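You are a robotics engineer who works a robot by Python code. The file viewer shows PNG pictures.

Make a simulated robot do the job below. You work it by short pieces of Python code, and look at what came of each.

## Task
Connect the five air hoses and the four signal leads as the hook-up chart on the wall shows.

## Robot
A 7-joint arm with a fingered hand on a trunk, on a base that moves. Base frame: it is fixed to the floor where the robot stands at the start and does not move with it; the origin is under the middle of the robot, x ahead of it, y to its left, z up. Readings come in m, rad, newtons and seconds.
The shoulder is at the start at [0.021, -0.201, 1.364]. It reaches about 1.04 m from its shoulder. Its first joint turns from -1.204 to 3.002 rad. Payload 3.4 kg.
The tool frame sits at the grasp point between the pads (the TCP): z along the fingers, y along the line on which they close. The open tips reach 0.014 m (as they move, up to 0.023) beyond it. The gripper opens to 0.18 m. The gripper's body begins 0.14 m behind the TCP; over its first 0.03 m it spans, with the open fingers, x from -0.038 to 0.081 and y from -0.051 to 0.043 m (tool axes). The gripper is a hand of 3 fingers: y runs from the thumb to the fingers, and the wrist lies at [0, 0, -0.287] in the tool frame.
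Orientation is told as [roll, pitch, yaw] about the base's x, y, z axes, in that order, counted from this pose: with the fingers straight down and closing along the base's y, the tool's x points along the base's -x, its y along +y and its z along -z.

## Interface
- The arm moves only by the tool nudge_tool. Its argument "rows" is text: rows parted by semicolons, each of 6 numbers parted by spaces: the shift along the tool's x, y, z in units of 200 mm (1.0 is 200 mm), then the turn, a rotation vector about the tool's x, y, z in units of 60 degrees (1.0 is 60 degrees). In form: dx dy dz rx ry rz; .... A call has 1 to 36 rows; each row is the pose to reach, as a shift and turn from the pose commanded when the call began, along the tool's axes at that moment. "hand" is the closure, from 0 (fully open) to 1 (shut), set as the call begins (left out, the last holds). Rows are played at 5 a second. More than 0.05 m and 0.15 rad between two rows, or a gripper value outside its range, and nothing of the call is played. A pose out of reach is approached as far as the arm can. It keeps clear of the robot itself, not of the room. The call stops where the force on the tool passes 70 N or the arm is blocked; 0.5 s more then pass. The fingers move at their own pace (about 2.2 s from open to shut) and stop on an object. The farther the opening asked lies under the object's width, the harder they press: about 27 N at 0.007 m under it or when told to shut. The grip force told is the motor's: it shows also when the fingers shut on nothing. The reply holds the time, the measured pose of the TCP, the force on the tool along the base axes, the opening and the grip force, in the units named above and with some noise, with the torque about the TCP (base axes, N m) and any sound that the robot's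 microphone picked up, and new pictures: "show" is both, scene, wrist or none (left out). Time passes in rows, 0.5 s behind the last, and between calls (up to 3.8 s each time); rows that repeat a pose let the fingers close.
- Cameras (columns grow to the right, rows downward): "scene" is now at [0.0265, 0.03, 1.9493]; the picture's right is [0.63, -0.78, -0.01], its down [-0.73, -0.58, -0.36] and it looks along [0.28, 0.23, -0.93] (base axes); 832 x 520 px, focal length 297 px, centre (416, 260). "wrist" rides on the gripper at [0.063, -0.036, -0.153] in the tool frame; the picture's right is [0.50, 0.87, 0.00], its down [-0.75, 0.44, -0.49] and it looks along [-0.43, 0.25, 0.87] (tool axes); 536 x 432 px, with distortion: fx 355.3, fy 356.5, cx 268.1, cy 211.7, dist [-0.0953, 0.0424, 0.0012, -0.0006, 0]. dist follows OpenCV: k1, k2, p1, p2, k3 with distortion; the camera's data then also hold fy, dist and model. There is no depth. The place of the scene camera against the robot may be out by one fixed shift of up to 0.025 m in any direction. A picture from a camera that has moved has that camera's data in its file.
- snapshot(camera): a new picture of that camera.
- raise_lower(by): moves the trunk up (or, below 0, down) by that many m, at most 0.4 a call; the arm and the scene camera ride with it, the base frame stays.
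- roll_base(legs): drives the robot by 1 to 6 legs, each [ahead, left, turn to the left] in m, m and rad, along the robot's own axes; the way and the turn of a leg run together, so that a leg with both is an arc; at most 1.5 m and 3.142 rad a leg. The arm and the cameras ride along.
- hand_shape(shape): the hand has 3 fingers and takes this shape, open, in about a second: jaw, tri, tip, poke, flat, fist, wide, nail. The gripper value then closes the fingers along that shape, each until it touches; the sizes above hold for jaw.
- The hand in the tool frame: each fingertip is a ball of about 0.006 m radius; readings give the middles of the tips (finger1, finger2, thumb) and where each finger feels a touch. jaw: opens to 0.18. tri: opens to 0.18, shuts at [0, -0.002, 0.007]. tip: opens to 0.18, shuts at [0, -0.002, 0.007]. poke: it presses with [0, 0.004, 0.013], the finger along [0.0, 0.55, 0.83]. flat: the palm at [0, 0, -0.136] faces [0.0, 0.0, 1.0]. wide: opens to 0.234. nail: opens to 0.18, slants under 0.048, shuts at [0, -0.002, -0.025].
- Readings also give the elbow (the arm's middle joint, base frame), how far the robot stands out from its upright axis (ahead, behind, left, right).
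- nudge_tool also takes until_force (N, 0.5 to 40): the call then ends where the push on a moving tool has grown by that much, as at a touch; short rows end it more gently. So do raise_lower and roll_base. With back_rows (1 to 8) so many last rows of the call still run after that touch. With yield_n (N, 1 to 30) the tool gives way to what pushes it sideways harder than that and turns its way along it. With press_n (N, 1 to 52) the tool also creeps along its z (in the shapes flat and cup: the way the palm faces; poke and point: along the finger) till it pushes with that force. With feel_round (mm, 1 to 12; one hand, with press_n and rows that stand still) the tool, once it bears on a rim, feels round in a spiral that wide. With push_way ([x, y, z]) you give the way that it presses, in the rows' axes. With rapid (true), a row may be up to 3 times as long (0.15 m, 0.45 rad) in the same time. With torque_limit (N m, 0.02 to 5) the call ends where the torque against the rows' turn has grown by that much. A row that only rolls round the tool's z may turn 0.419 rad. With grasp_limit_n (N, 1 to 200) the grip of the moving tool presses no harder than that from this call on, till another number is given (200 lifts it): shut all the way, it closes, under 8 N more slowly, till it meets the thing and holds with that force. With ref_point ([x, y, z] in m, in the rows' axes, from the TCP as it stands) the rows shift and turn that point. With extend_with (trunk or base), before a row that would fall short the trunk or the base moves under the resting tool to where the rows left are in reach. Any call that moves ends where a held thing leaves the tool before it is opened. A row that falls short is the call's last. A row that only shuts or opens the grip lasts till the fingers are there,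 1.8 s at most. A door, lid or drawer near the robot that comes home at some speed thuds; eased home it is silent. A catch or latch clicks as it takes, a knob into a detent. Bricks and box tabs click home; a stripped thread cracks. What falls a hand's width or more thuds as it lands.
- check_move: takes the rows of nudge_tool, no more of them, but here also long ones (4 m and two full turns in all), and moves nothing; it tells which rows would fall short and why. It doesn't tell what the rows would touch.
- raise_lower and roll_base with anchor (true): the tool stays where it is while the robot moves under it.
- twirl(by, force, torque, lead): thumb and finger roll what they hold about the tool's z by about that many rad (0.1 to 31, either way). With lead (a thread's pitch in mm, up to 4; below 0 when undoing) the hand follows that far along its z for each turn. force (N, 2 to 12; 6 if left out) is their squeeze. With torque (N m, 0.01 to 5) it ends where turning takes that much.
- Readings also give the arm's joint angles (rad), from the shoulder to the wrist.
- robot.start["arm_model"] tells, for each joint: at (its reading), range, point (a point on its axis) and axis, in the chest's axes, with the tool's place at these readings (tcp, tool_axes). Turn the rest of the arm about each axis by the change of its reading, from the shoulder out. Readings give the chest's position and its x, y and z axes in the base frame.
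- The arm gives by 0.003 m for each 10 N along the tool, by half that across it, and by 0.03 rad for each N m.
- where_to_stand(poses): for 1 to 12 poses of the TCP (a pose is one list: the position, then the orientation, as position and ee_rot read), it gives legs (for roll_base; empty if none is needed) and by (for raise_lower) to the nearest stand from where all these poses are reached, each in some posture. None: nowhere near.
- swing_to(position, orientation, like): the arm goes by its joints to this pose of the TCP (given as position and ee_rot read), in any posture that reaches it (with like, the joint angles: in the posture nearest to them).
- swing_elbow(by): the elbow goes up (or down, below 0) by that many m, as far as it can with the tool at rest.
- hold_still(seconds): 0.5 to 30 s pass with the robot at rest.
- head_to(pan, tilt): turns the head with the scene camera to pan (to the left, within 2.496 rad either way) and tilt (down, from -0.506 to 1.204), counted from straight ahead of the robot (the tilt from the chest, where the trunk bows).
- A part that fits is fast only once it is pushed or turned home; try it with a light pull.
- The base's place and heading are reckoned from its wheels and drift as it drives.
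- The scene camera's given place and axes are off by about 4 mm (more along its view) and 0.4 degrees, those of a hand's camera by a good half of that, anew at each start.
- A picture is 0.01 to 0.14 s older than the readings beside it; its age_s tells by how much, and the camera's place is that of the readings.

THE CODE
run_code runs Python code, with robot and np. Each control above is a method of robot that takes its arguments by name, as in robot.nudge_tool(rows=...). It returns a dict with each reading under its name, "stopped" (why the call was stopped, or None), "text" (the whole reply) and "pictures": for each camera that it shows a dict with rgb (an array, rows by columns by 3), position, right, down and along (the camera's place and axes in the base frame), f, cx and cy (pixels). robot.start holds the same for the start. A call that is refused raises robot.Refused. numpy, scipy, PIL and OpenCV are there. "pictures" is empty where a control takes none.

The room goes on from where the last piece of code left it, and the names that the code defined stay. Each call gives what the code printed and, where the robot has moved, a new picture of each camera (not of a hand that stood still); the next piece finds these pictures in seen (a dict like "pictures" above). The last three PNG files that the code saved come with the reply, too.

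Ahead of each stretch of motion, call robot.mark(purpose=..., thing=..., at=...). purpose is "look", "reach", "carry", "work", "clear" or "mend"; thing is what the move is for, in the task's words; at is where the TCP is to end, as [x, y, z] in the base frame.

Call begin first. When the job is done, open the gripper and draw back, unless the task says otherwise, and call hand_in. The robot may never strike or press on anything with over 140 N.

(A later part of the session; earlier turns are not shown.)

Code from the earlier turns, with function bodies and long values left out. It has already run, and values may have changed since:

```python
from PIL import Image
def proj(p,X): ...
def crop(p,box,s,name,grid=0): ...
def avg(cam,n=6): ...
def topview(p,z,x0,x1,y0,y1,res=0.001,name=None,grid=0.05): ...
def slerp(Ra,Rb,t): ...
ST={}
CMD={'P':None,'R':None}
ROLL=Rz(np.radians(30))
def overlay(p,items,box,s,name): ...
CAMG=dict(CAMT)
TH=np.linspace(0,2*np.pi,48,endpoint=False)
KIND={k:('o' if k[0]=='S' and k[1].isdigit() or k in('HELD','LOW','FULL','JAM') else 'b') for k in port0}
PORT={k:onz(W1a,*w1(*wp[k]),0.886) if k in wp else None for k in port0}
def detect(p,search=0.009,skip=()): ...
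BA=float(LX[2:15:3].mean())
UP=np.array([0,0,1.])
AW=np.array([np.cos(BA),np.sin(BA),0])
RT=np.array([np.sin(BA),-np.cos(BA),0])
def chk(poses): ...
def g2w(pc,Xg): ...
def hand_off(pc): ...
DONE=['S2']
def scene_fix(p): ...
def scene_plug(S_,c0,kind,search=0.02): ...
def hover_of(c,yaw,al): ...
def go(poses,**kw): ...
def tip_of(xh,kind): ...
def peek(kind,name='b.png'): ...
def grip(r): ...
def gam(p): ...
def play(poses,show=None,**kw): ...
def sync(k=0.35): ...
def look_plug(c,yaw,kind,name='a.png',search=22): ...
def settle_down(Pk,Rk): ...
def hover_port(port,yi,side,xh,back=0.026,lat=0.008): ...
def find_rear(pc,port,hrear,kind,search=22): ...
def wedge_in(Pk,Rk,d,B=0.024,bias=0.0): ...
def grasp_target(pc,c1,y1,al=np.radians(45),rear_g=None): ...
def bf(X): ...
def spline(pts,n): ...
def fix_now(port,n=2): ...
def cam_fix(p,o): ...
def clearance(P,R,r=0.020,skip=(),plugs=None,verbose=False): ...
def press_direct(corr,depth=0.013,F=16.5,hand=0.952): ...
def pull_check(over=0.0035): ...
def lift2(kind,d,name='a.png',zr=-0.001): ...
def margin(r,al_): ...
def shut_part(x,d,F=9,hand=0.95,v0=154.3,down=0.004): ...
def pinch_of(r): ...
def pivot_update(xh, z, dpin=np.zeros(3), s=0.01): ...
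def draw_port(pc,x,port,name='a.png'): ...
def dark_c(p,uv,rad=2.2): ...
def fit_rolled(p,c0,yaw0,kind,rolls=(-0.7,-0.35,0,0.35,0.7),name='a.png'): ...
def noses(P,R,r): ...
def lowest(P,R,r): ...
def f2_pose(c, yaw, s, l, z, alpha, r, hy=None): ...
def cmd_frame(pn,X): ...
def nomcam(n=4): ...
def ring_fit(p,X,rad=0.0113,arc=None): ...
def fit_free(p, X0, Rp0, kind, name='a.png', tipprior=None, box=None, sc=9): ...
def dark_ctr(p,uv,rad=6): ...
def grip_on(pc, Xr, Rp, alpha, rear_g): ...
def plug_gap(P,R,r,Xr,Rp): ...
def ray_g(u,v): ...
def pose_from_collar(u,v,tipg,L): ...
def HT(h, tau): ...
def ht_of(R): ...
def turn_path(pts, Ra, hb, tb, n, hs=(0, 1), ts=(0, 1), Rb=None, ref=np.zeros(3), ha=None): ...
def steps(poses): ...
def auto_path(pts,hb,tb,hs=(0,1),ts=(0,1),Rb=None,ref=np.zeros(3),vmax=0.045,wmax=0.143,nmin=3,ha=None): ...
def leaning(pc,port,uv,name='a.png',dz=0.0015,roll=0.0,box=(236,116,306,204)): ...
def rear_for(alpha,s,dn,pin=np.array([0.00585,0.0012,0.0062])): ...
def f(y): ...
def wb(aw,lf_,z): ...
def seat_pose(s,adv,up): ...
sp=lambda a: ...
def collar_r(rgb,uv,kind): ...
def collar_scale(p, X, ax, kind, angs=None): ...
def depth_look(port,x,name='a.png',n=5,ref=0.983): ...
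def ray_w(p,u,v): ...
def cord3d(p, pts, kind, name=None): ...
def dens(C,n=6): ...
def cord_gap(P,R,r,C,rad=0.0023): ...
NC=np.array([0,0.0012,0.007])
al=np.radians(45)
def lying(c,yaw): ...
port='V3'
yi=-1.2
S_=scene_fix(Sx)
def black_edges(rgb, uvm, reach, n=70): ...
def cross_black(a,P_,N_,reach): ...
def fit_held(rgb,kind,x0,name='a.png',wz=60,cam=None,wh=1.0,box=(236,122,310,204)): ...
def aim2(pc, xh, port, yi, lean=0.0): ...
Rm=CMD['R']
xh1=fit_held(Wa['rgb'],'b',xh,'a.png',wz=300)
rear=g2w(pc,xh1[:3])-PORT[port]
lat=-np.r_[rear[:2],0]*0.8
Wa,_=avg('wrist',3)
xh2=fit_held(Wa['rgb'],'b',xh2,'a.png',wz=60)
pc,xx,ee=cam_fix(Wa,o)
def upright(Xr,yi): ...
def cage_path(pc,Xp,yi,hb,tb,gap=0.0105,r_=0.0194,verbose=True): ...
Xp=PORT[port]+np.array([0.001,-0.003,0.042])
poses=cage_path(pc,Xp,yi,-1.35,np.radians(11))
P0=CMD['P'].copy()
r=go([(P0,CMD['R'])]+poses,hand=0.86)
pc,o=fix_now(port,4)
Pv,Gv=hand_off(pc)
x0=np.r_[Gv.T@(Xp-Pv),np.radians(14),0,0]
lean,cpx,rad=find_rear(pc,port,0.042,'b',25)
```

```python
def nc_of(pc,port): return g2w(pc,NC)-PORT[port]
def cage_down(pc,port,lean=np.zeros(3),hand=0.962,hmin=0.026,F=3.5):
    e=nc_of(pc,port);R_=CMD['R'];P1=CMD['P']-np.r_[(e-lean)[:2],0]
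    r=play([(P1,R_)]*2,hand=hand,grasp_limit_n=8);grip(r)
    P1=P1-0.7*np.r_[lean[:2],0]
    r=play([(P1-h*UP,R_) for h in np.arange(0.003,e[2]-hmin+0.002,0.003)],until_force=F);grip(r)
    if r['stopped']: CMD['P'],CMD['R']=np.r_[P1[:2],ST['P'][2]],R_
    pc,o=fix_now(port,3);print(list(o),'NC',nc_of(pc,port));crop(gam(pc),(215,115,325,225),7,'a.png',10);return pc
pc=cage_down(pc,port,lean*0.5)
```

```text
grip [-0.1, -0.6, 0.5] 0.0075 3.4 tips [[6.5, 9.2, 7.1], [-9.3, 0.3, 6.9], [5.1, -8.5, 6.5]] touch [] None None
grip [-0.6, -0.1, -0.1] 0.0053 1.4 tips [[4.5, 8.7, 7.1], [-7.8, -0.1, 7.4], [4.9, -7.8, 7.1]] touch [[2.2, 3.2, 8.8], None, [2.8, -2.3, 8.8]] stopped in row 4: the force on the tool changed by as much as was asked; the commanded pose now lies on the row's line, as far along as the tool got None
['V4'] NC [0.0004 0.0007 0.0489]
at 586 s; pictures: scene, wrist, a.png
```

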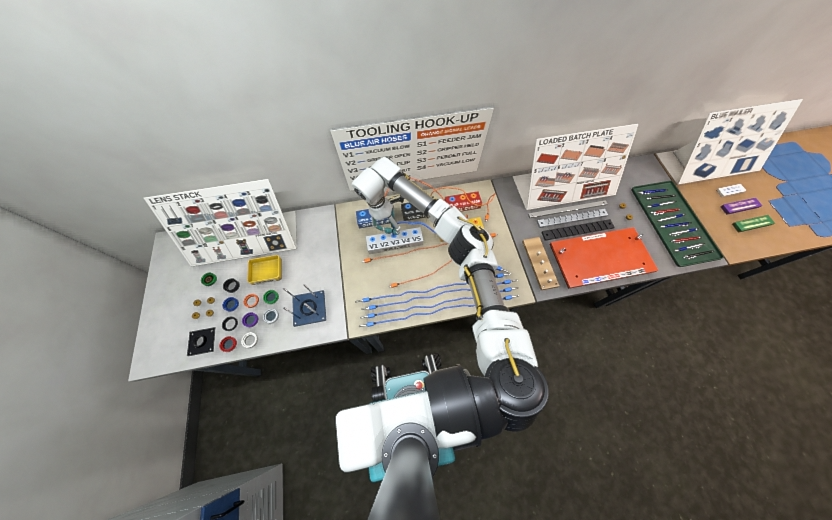

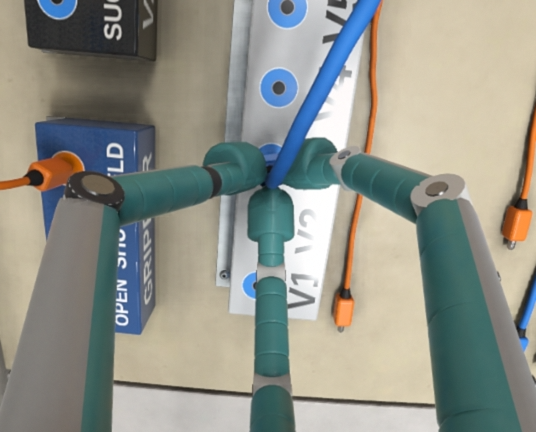

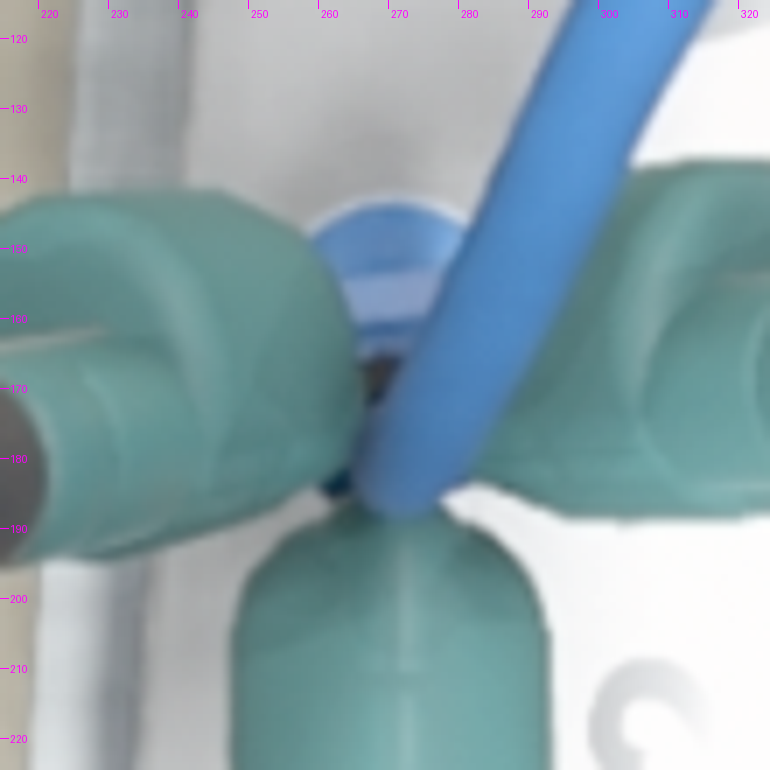

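```python
P1=CMD['P'].copy();R_=CMD['R'];z0=ST['P'].copy();nc0=nc_of(pc,port)
robot.mark(purpose='work',thing='press the air hose plug home in V3',at=(P1-0.016*UP).tolist())
for hs in ((0.003,0.006,0.009),(0.012,0.015),(0.018,0.021)):
    r=play([(P1-h*UP,R_) for h in hs]);grip(r);print(hs[-1],((ST['P']-z0)*1000).round(1))
    if r.get('heard') or r['stopped'] or r['force'][2]>22 or np.hypot(*r['force'][:2])>8: break
pc,o=fix_now(port,3);print(list(o),'NC',nc_of(pc,port));crop(gam(pc),(215,115,325,225),7,'a.png',10)
```

```text
grip [-1.0, 1.3, 6.3] 0.0053 0.7 tips [[5.3, 9.2, 7.2], [-6.8, 0.8, 5.8], [4.3, -7.8, 7.3]] touch [[3.6, 4.2, 8.4], [-6.0, 0.7, 11.7], [2.9, -3.0, 7.7]] None None
0.009 [ 0.2  1.1 -7.1]
grip [-1.5, 2.1, 10.2] 0.0053 0.8 tips [[4.6, 8.5, 7.4], [-6.3, 0.1, 6.0], [5.6, -8.7, 8.0]] touch [[5.2, 3.6, 9.8], [-3.6, 0.2, 12.0], [3.5, -2.8, 8.5]] None None
0.015 [-0.7  1.  -8.5]
grip [-1.1, 3.6, 11.9] 0.0055 0.6 tips [[6.7, 9.2, 8.6], [-5.0, 0.4, 4.0], [5.6, -8.7, 8.0]] touch [[4.8, 5.9, 10.1], [-2.1, 0.5, 10.5], [4.1, -3.3, 8.5]] None None
0.021 [  0.1   1.9 -13.5]
['V4'] NC [0.0001 0.0031 0.036 ]
at 588 s; pictures: scene, wrist, a.png
```

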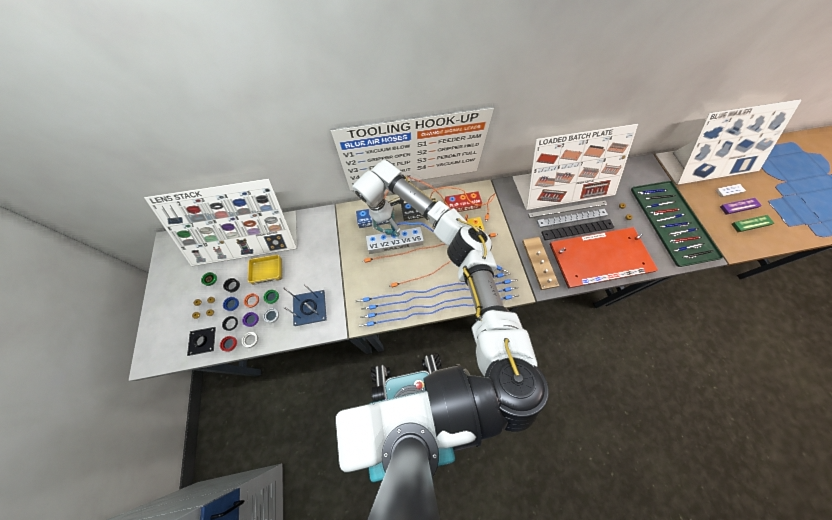

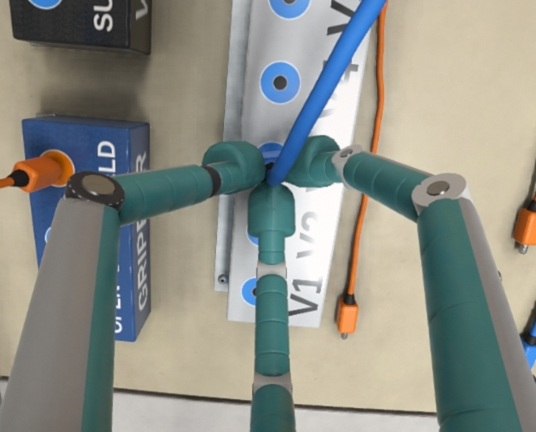

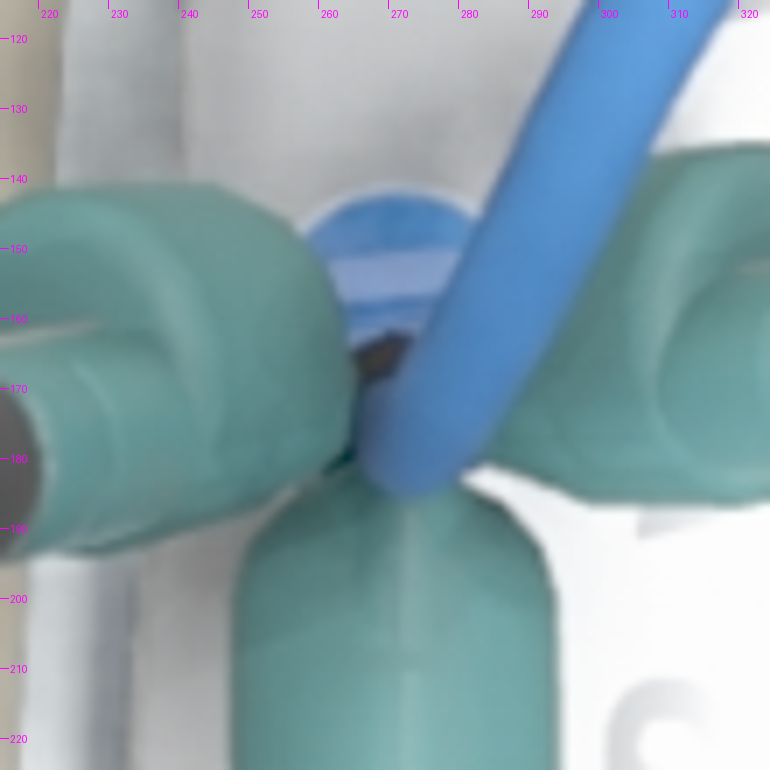

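```python
P1=P1+np.array([0,-0.001,0]);zl=ST['P'][2]
for hs in ((0.024,0.027),(0.030,0.033),(0.036,)):
    r=play([(P1-h*UP,R_) for h in hs]);grip(r);print(hs[-1],((ST['P']-z0)*1000).round(1))
    if r.get('heard') or r['stopped'] or r['force'][2]>23 or np.hypot(*r['force'][:2])>8: break
pc,o=fix_now(port,3);print(list(o),'NC',nc_of(pc,port));crop(gam(pc),(215,115,325,225),7,'a.png',10)
```

```text
grip [-2.4, 4.0, 11.5] 0.0055 0.2 tips [[6.7, 9.2, 8.6], [-5.0, 0.4, 4.0], [5.6, -8.7, 8.0]] touch [[4.9, 4.9, 9.1], [-2.3, 0.3, 10.8], [4.2, -3.6, 9.0]] None snap
0.027 [  0.    2.1 -20.2]
['V4'] NC [0.0001 0.0027 0.0297]
at 589 s; pictures: scene, wrist, a.png
```

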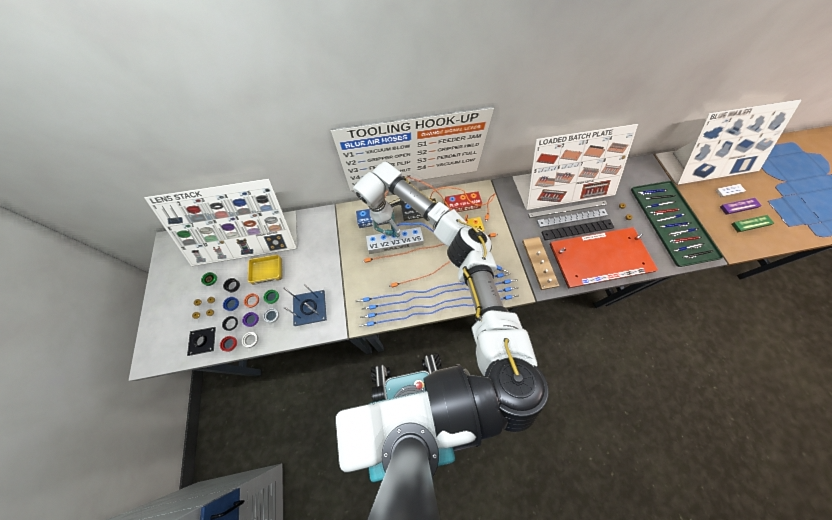

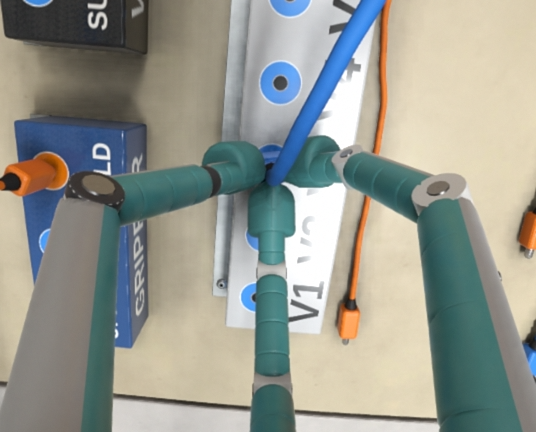

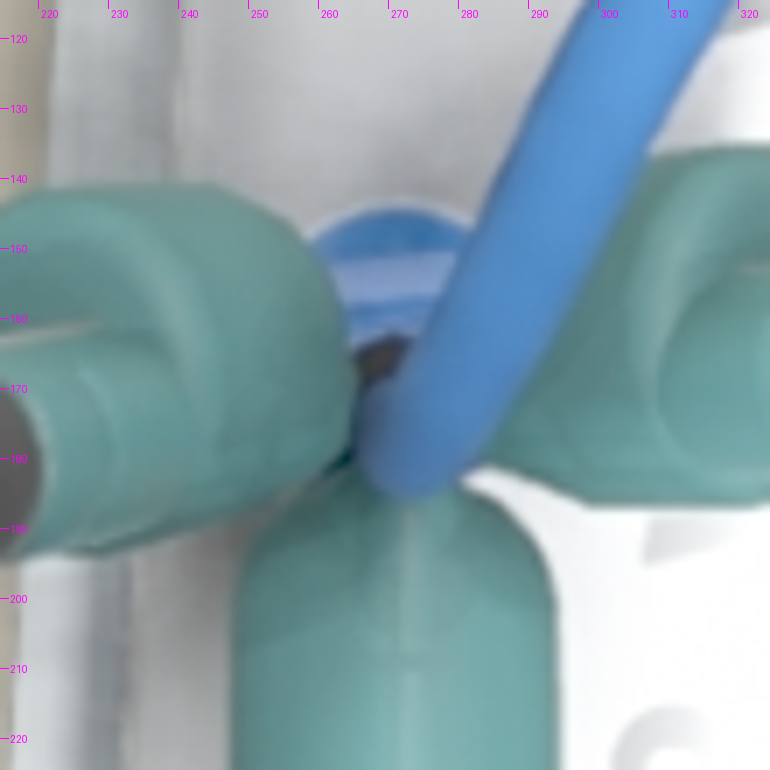

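```python
def seat_pull(more=0.003):
    P1=CMD['P'].copy();R_=CMD['R'];z0=ST['P'].copy()
    if more: r=play([(P1-more*UP,R_)]);print('more',((ST['P']-z0)*1000).round(1),r['force'],r.get('heard'))
    Pn=np.r_[P1[:2],ST['P'][2]+0.0022]
    robot.mark(purpose='work',thing='light pull on the plug in '+port,at=(Pn+0.004*UP).tolist())
    r=play([(Pn-0.004*UP,R_),(Pn,R_)]);z1=ST['P'].copy()
    r=play([(Pn,R_),(Pn+0.002*UP,R_),(Pn+0.0045*UP,R_)],hand=1.0,grasp_limit_n=9);grip(r);print('rose',((ST['P']-z1)*1000).round(1))
    pc,o=fix_now(port,3);print(list(o),'NC',nc_of(pc,port));crop(gam(pc),(215,115,325,225),6,'a.png',10);return r
r=seat_pull()
```

```text
more [-0.3  0.1 -0.5] [-0.2, 3.9, 15.0] None
grip [-1.4, 1.6, 0.6] 0.0045 6.6 tips [[3.7, 8.2, 7.7], [-7.2, 1.1, 8.1], [3.8, -6.4, 7.2]] touch [[2.6, 3.8, 9.4], [-3.0, 0.8, 7.9], [1.9, -2.7, 8.9]] None None
rose [0.3 0.5 1.1]
['V4'] NC [0.0003 0.0005 0.0335]
at 592 s; pictures: scene, wrist, a.png
```

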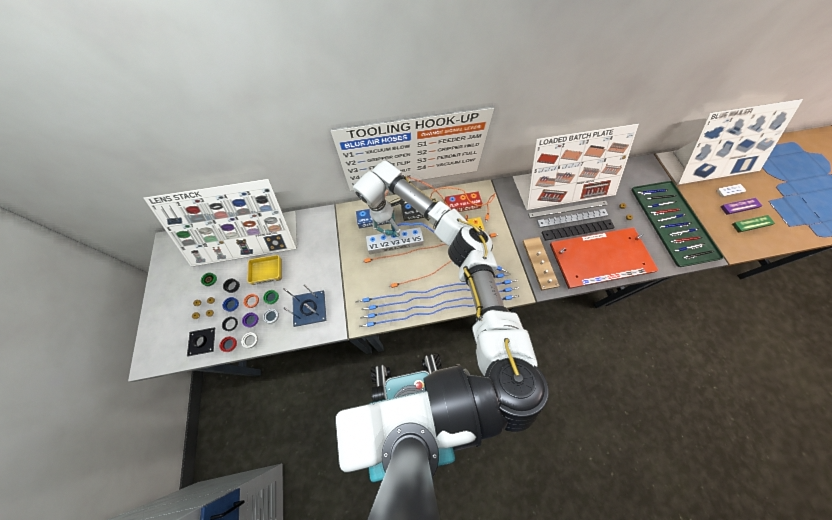

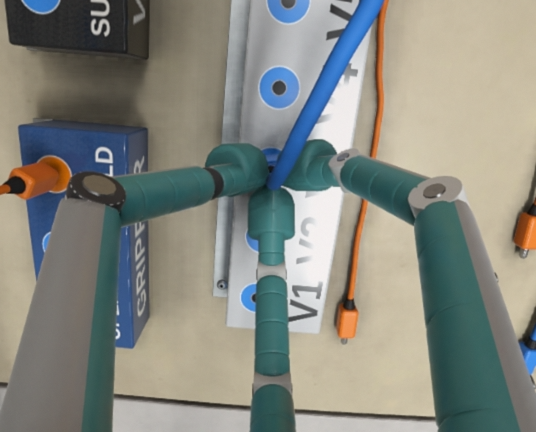

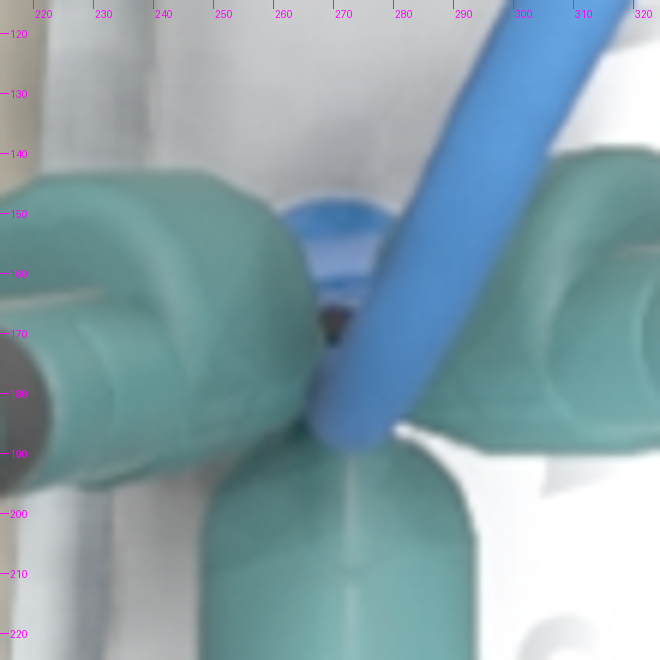

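```python
DONE.append('V3')
S_old=S_
Sx,_=avg('scene',6);S_=scene_fix(Sx);print(S_.get('n'))
a=topview(S_old,0.857,0.36,0.80,-0.20,0.20,res=0.0007,grid=0.05);b=topview(S_,0.857,0.36,0.80,-0.20,0.20,res=0.0007,grid=0.05)
Image.fromarray(np.hstack([a,b])).save('a.png')
print(scene_plug(S_,np.array([0.535,-0.08]),'b',0.018))
```

```text
9
(array([ 0.5321, -0.0853,  0.857 ]), np.float64(-0.7919645799296811), array([0.0114, 0.0127]))
at 592 s; pictures: a.png
```

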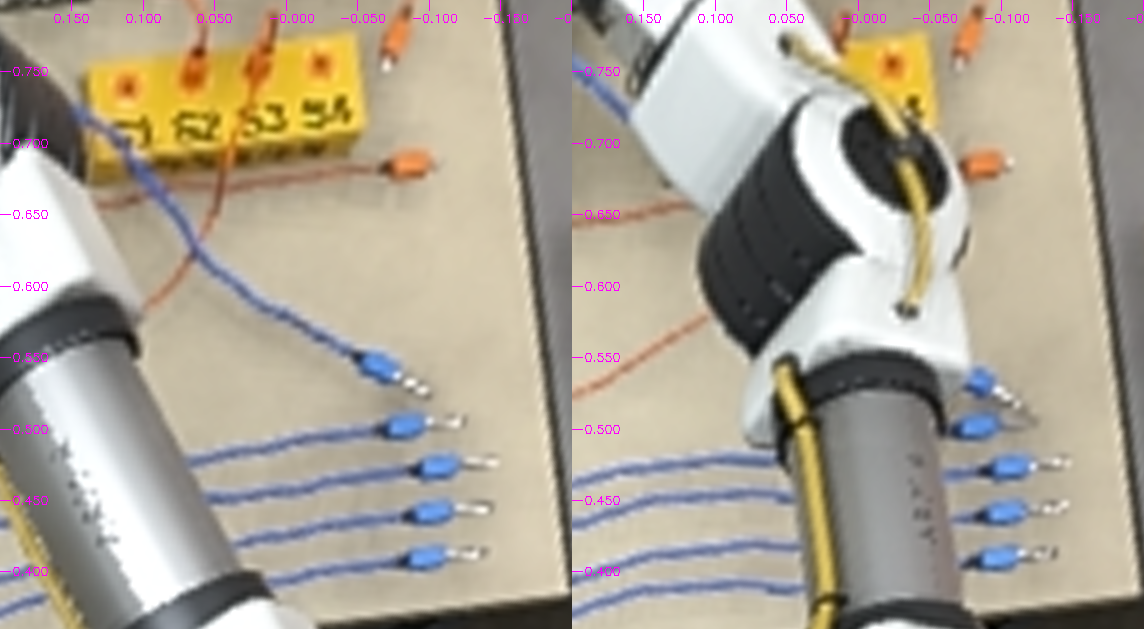

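```python
c=np.array([0.535,-0.080,0.857]);yaw=-2.1
Pa,Rk,Pk=hover_of(c,yaw,al);hb,tb=ht_of(Rk)
P0=CMD['P']-0.003*UP;R_=CMD['R'];h0,t0=ht_of(R_);hd=np.array([np.cos(h0),np.sin(h0),0])
poses=[(P0,R_)]+auto_path([P0,P0-0.022*hd+0.02*UP,P0-0.04*hd+0.06*UP+[-0.04,0,0],[0.55,0.27,1.02],[0.51,0.07,1.0],Pa+[0.0,0.03,0.035],Pa],hb,tb,hs=(0.2,0.9),ts=(0.35,1),Rb=Rk,ha=h0)
print(len(poses),steps(poses),chk(poses+[(Pk,Rk)]))
robot.mark(purpose='clear',thing='air hose plug in V3',at=poses[7][0].tolist())
robot.mark(purpose='reach',thing='free plug of the V3 air hose',at=list(Pk))
r=go(poses,hand=0.86,grasp_limit_n=9);sync();grip(r)
pc,c1,y1=look_plug(c,yaw,'b',search=25)
x=fit_rolled(pc,c1,y1,'b',name='b.png')
```

```text
35 (np.float64(0.026), 0.143) every row is in reach
grip [1.5, 0.0, -0.3] 0.027 0.0 tips [[9.4, 17.0, 6.5], [-18.8, 0.7, 6.1], [9.2, -16.4, 6.3]] touch [] None None
plug [ 0.5328 -0.0812  0.856 ] -2.094 res 0.25 58 ports []
plug [ 0.5317 -0.083   0.855 ] yaw -2.096 roll/pitch [-0.9 -1.5] 55
at 600 s; pictures: scene, wrist, a.png, b.png
```

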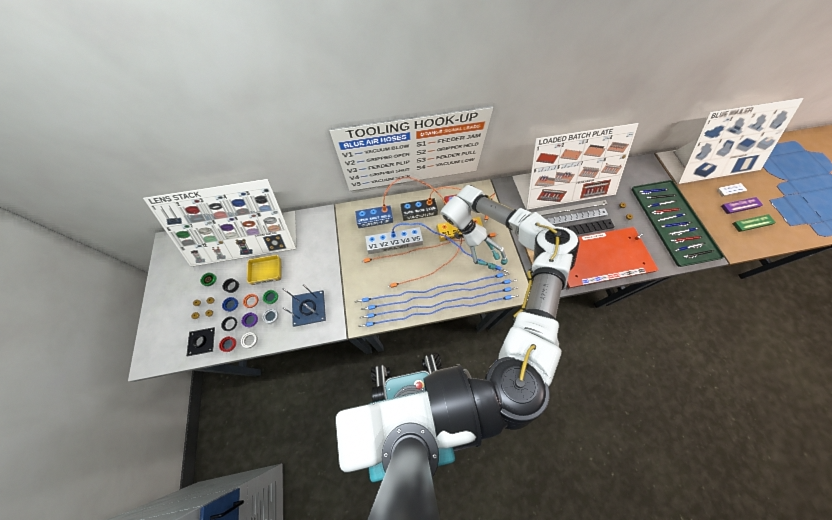

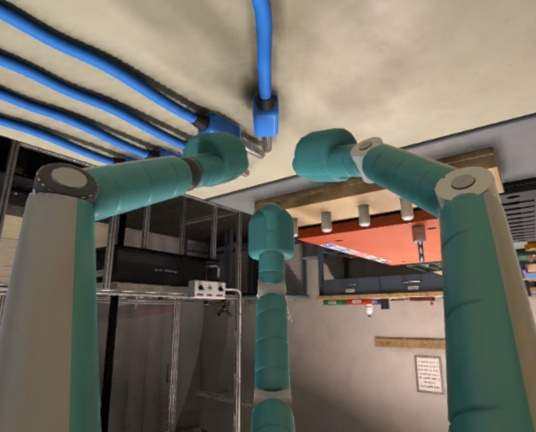

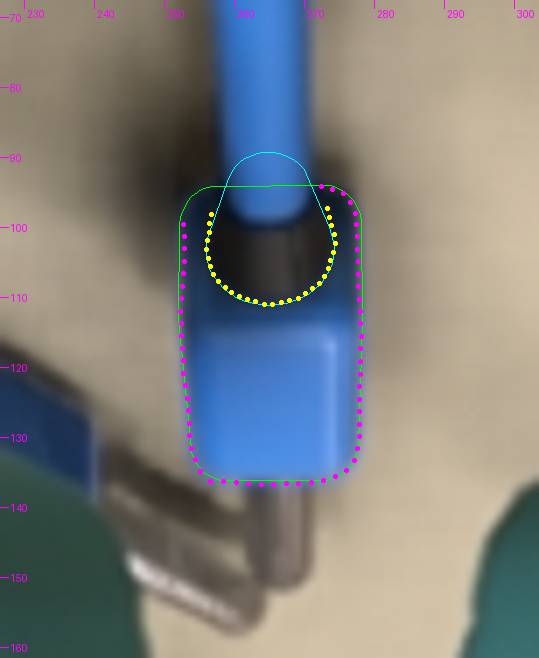

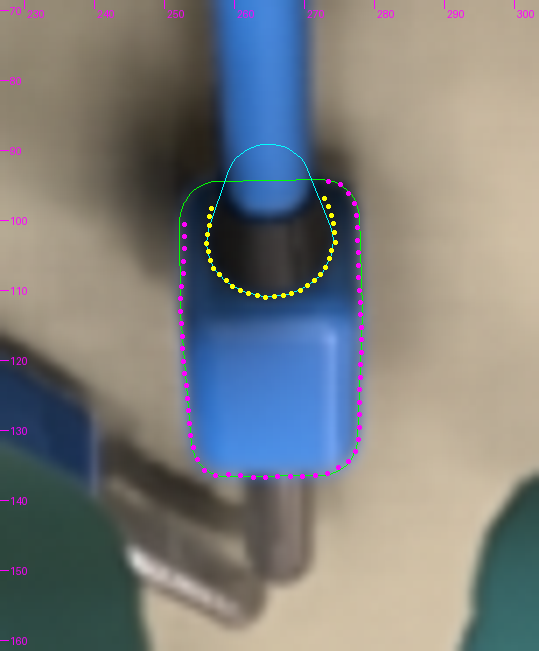

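```python
def pick(pc,c1,y1,kind,thing,to,wedge=False,F=9,B=0.018):
    Pk,Rk,d=grasp_target(pc,c1,y1)
    if wedge: r,ok=wedge_in(Pk,Rk,d,B=B)
    else: r,off=settle_down(Pk,Rk);ok=abs(off[2])<0.0035
    x=peek(kind,'b.png')
    if not ok or abs(x[1]-0.0012)>0.003: print('not shut');return None,d
    r=shut_part(x,d,F=F);m_=margin(r,np.radians(43))
    if m_ is None or m_<3: print('not lifted');return None,d
    robot.mark(purpose='carry',thing=thing+' to '+to,at=list(PORT[to]+0.03*UP))
    xh,Wb=lift2(kind,d,None);print('margin',margin(ST['r'],xh[3]))
    return fit_held(Wb['rgb'],kind,xh,'a.png',wz=150),d
xh,d=pick(pc,c1,y1,'b','V3 air hose plug','FLIP',wedge=True,F=13,B=0.012)
```

```text
stop stopped in row 11: of 11 off [ 0.0025 -0.0033 -0.0001] [None, None, [0.003, -0.0198, 0.0149]] True
before shut: rear [ 0.0144 -0.0013  0.0025] [44.4 -0.7 -1.1] 0.15 96 31
shift [-0.003  -0.0002 -0.    ]
grip [-0.9, -0.7, 5.8] 0.0141 13.0 tips [[4.8, 13.4, 5.9], [-8.8, 1.7, 4.6], [5.1, -9.0, 6.6]] touch [[5.1, 9.8, 6.2], [-7.3, -0.0, 12.2], [5.4, -4.4, 6.3]] None None
margin 5.1
grip [-0.2, -0.5, -0.9] 0.0143 9.2 tips [[7.4, 12.0, 6.9], [-5.1, 0.4, 4.6], [5.2, -9.1, 6.2]] touch [[6.4, 8.5, 6.0], [-2.1, -1.6, 8.8], [5.9, -5.6, 5.5]] None None
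held [ 0.0128  0.0026 -0.0012] [38.5 -1.8 -3.3] [-0.022   0.0009  0.0426] [np.float64(0.20845391062675844), 19, 27]
margin 4.5
rear [ 0.014   0.0024 -0.0047] [37.5 -2.  -3.1] tip [-0.02    0.0005  0.0397] res [0.34, 0.2, 0.99] 18 34 5
at 607 s; pictures: scene, wrist, b.png, a.png
```

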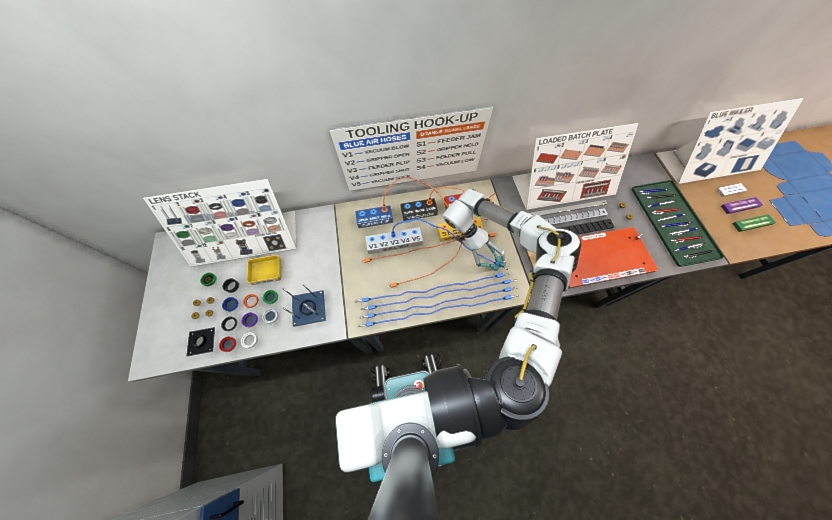

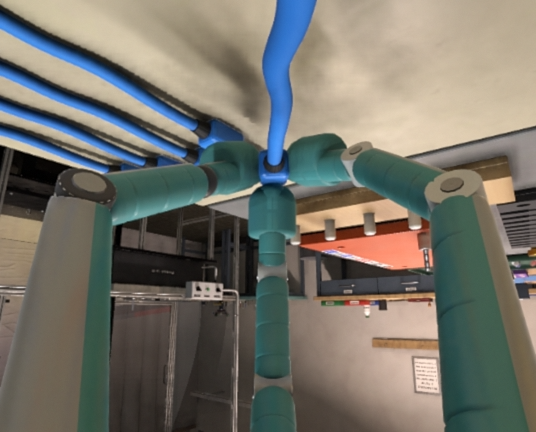

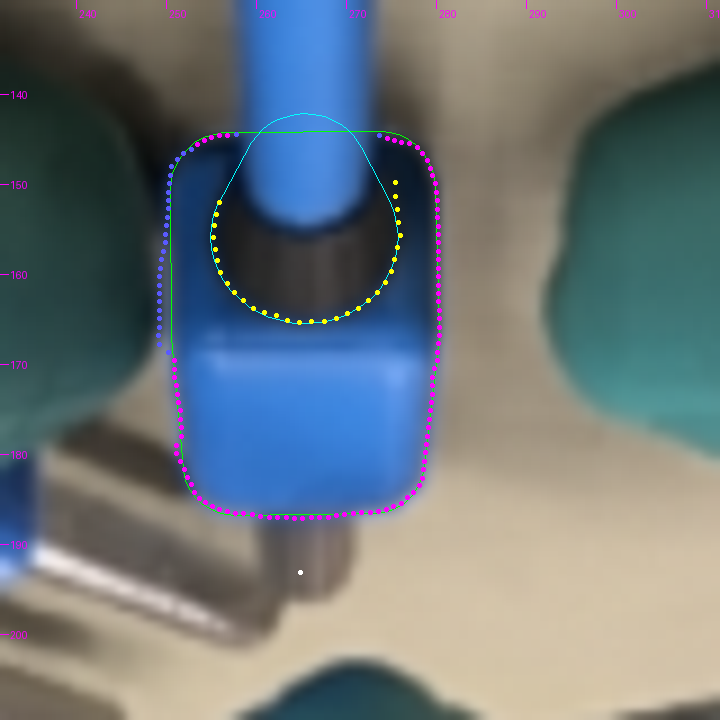

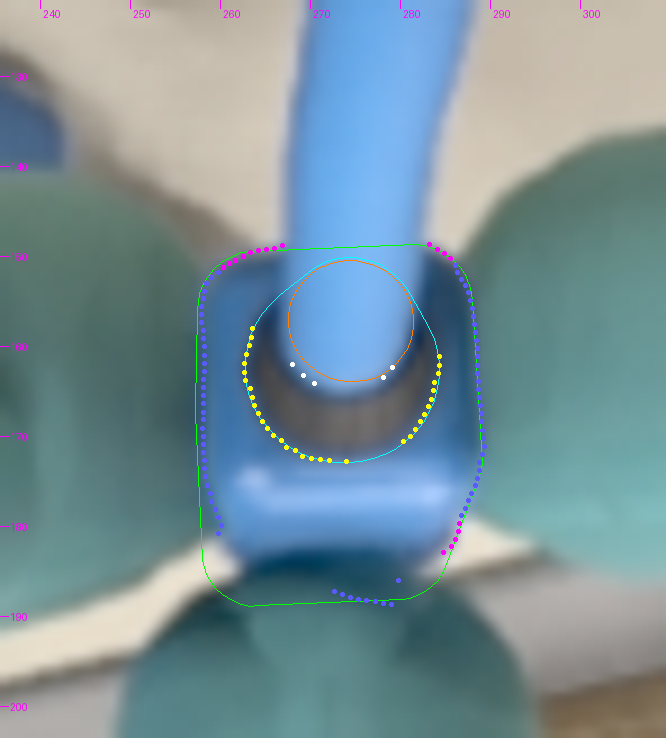

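```python
Sx,_=avg('scene',4);crop(gam(Sx),(385,165,525,285),7,'b.png',10)
port='FLIP';yi=BA+0.65;xh[2]=-0.002;xh[0]=0.013;xh[3]=np.radians(37)
Ph,Rh,Pin=hover_port(port,yi,1,xh,back=0.018,lat=0.0);hb,tb=ht_of(Rh)
Pw=Ph+np.array([-0.03,-0.028,0.062]);P0=CMD['P'].copy()
poses=auto_path([P0,P0+[0.025,0.01,0.06],[0.66,-0.045,1.025],Pw],hb,tb,hs=(0.2,1),ts=(0.1,0.95),Rb=Rh,vmax=0.03,wmax=0.12)
print(len(poses),Pw,chk(poses+[(Ph,Rh),(Pin,Rh)]))
r=go(poses);sync();grip(r)
Wa,_=avg('wrist',2);xh1=fit_held(Wa['rgb'],'b',xh,'a.png',wz=150)
```

```text
19 [0.801  0.0211 1.0162] every row is in reach
grip [-0.3, -0.5, -1.0] 0.014 8.9 tips [[7.2, 12.3, 5.5], [-6.5, 1.0, 5.3], [4.9, -8.9, 6.2]] touch [[6.9, 9.2, 5.6], [-2.0, -0.8, 8.1], [5.6, -4.6, 5.9]] None None
rear [ 0.0126  0.0023 -0.0016] [34.8  2.3 -2.4] tip [-0.0193  0.0045  0.0444] res [0.37, 0.12, 0.12] 29 40 9
at 611 s; pictures: scene, wrist, b.png, a.png
```

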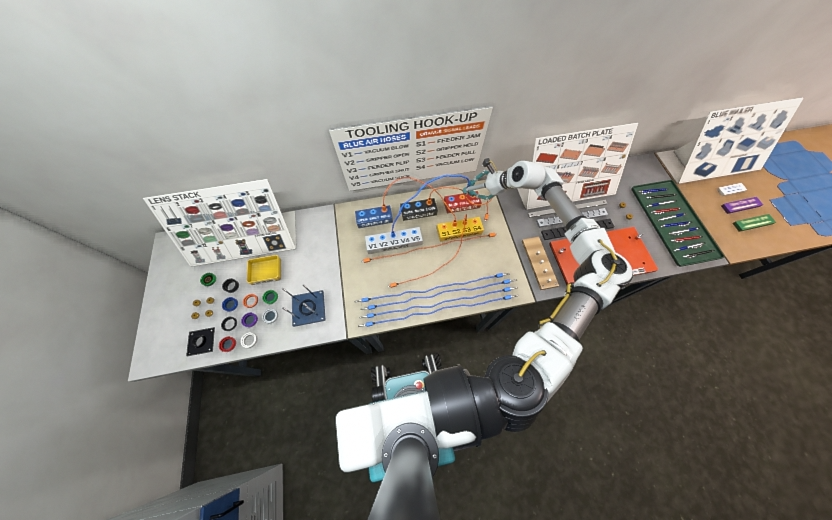

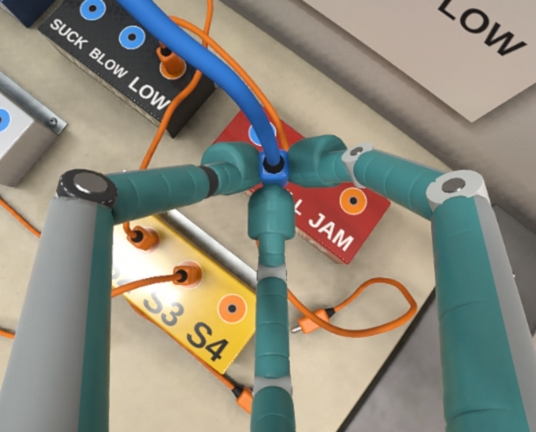

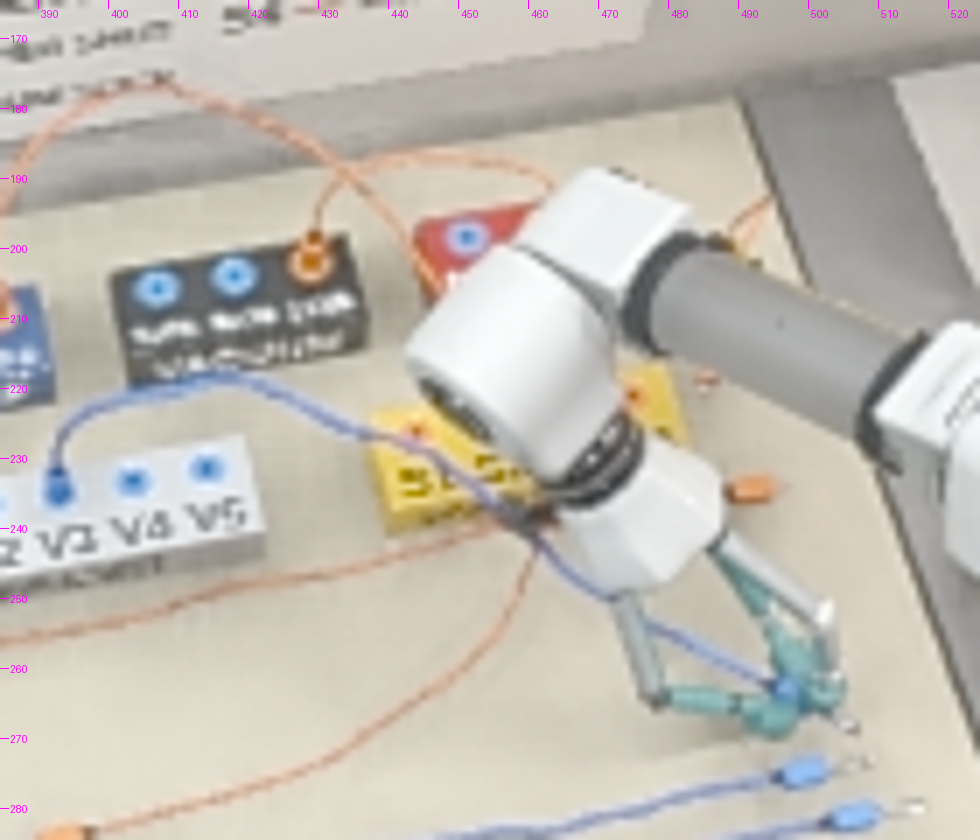

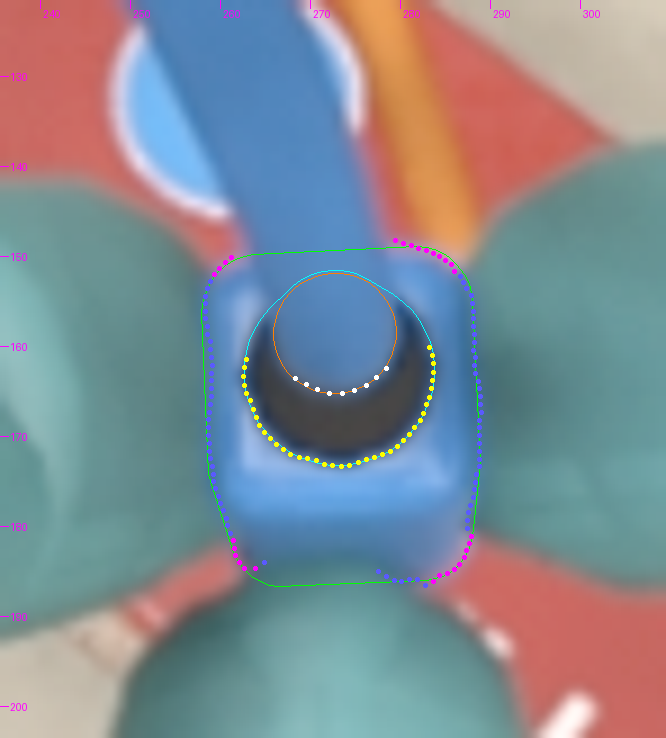

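```python
def tri_cord(pw,ptsw,ps,ptss,zr=(0.852,1.2)):
    # for pixels of a cord in the hand camera, the depth at which they fall on its trace in the scene camera
    Q=dens(np.array(ptss,float),20);out=[]
    for q in ptsw:
        w=ray_w(pw,*q);X=pw['position']+np.outer(np.arange(0.05,0.6,0.001),w);X=X[(X[:,2]>zr[0])&(X[:,2]<zr[1])]
        D=np.linalg.norm(proj(ps,X)[:,None]-Q[None],axis=2).min(1);i=np.argmin(D);out.append(np.r_[X[i],D[i]])
    return np.array(out)
o=detect(Wa,skip=DONE);pc,xx,ee=cam_fix(Wa,o);print(list(o),ee)
Ss=scene_fix(Sx)
C=tri_cord(pc,[(172,19),(200,33),(225,57),(250,86),(274,120),(285,148)],Ss,[(429.3,197),(430.5,191),(435,187.7),(445,186.3),(455,187.3),(460,189),(463.5,191.5),(468,199)],(0.89,1.05))
print(np.c_[np.array([bf(X[:3])-bf(PORT['FLIP']) for X in C])*1000,C[:,3]].round(1))
Sy,_=avg('scene',4);crop(gam(Sy),(385,155,525,255),7,'b.png',10)
print(np.array([bf(X)-bf(PORT['FLIP']) for X in cord3d(pc,[(200,33),(225,57),(250,86),(274,120),(283,143)],'o')]).round(3))
print(np.array([bf(X)-bf(PORT['FLIP']) for X in cord3d(pc,[(292,298),(310,316),(330,329),(355,334),(385,328)],'o')]).round(3))
```

```text
['S4', 'SUCK', 'BLOW', 'JAM'] 0.10724974494291928
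[[ 11.5  92.7  56.6   0. ]
 [ 30.4  88.3  22.4   0. ]
 [ -4.4  27.2  93.1   0.1]
 [ -8.7   5.   89.7   0.1]
 [-14.6 -17.9  82.7   0.1]
 [-21.9 -32.8  73.6   0.1]]
[[-0.03   0.015  0.155]
 [-0.018  0.013  0.124]
 [-0.015 -0.001  0.108]
 [-0.038 -0.031  0.147]
 [-0.037 -0.041  0.139]]
[[-0.093 -0.087  0.103]
 [-0.092 -0.088  0.158]
 [-0.094 -0.126  0.056]
 [-0.087 -0.142  0.052]
 [-0.074 -0.147  0.074]]
at 611 s; pictures: b.png
```

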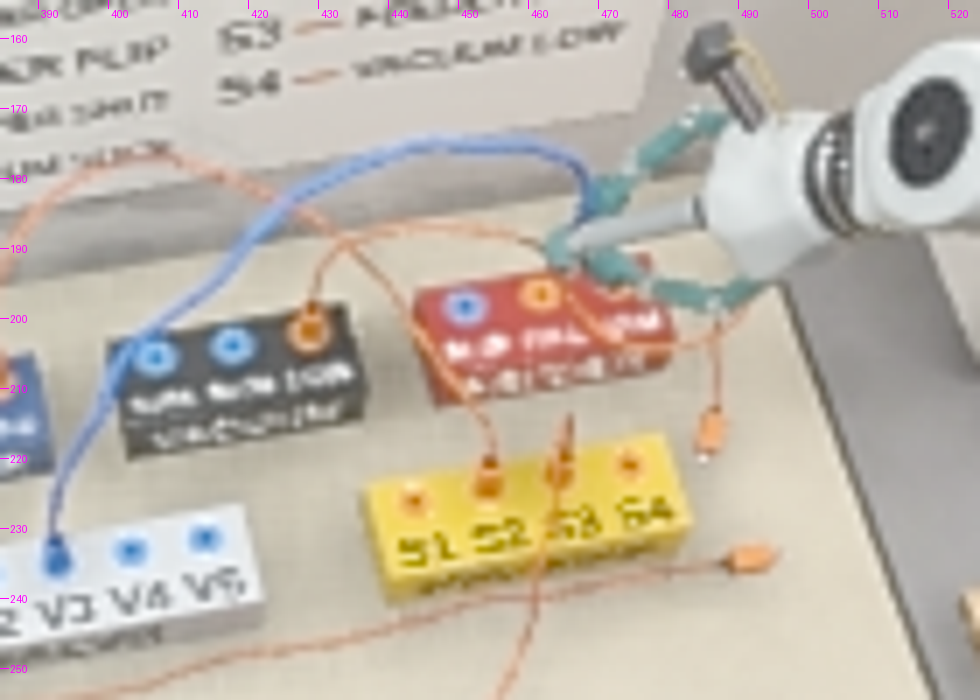

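```python
xh=xh1
Pm,Rm=aim2(pc,xh,port,yi);P0=CMD['P'].copy();print(bf(g2w(pc,tip_of(xh,'b')))-bf(PORT[port]))
pts=[P0,Pm+0.108*UP-0.02*AW+0.015*RT,Pm+0.105*UP+0.010*AW-0.004*RT,Pm+0.065*UP+0.016*AW-0.004*RT,Pm+0.03*UP+0.005*AW,Pm+0.010*UP]
ps=spline(pts,13);poses=[(p,slerp(CMD['R'],Rm,min(1,(i+1)/5))) for i,p in enumerate(ps)]
print(steps(poses));r=go(poses);grip(r)
def over(xh,port,wz=150,n=3):
    Wa,_=avg('wrist',n);x=fit_held(Wa['rgb'],KIND[port],xh,'a.png',wz=wz)
    o=detect(Wa,skip=DONE+[port]);pc,xx,ee=cam_fix(Wa,o);tw=g2w(pc,tip_of(x,KIND[port]));rw=g2w(pc,x[:3])
    print(list(o),round(ee,2),'tip',tw-PORT[port],'rear',rw-PORT[port]);return pc,x,tw-PORT[port]
pc,xh1,err=over(xh,port)
```

```text
[-0.0445 -0.0421  0.0764]
(np.float64(0.02), 0.018)
grip [-0.7, -0.1, 0.1] 0.0132 9.1 tips [[4.6, 14.2, 6.4], [-5.3, 0.9, 4.7], [4.3, -7.7, 5.8]] touch [[5.4, 9.8, 5.4], [-2.6, -0.0, 7.7], [5.0, -3.2, 6.3]] None None
rear [ 0.0127  0.0038 -0.0037] [32.1 -2.1 -0.2] tip [-0.017   0.0018  0.0437] res [0.5, 0.2, 0.2] 14 39 10
['S4', 'SUCK', 'BLOW', 'FULL', 'JAM'] 0.07 tip [-0.0015  0.0028  0.0113] rear [-0.0004 -0.0019  0.0671]
at 615 s; pictures: scene, wrist, a.png
```

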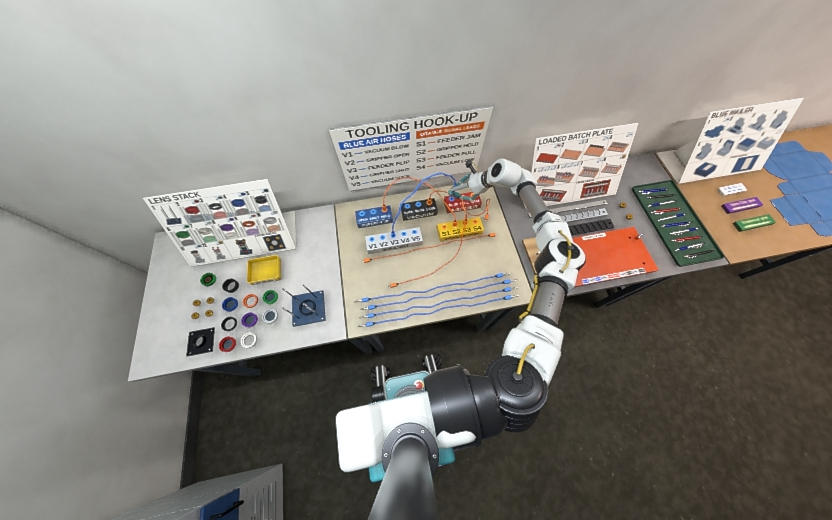

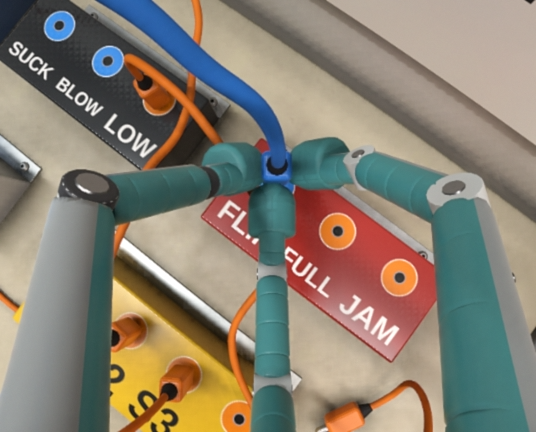

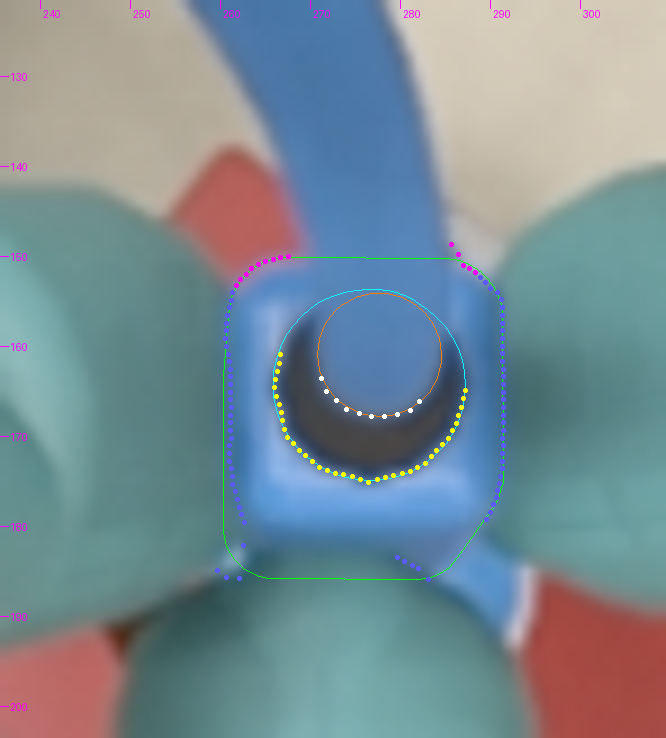

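```python
def dip(err,depth,F=3,k=0.9):
    Pm=CMD['P']-np.r_[err[:2]*k,err[2]];R_=CMD['R']
    poses=[(Pm+0.004*UP,R_)]+[(Pm-h*UP,R_) for h in np.arange(-0.001,depth+1e-4,0.003)]
    r=play(poses,until_force=F)
    if r['stopped']: CMD['P'],CMD['R']=np.r_[Pm[:2],ST['P'][2]],R_
    grip(r);print('depth',round((Pm-ST['P'])[2],4),'lat',(ST['P']-Pm)[:2]);return r
xh=xh1;r=dip(err,0.020)
pc,xh1,err=over(xh,port)
```

```text
grip [-0.2, 0.3, -0.2] 0.0127 10.5 tips [[5.7, 13.2, 6.9], [-4.5, -0.2, 3.9], [4.5, -9.3, 6.1]] touch [[5.7, 8.6, 7.1], [-2.3, 0.0, 10.2], [4.4, -4.5, 5.8]] stopped in row 9: the force on the tool changed by as much as was asked; the commanded pose now lies on the row's line, as far along as the tool got None
depth 0.0106 lat [-0.0007 -0.0001]
rear [ 0.0157  0.0032 -0.008 ] [38.8  3.8 -0. ] tip [-0.0193  0.0068  0.0356] res [0.38, 0.41, 1.87] 20 41 9
['BLOW', 'FULL', 'JAM'] 0.03 tip [-0.0014 -0.007  -0.0058] rear [ 0.0004 -0.0032  0.05  ]
at 618 s; pictures: scene, wrist, a.png
```

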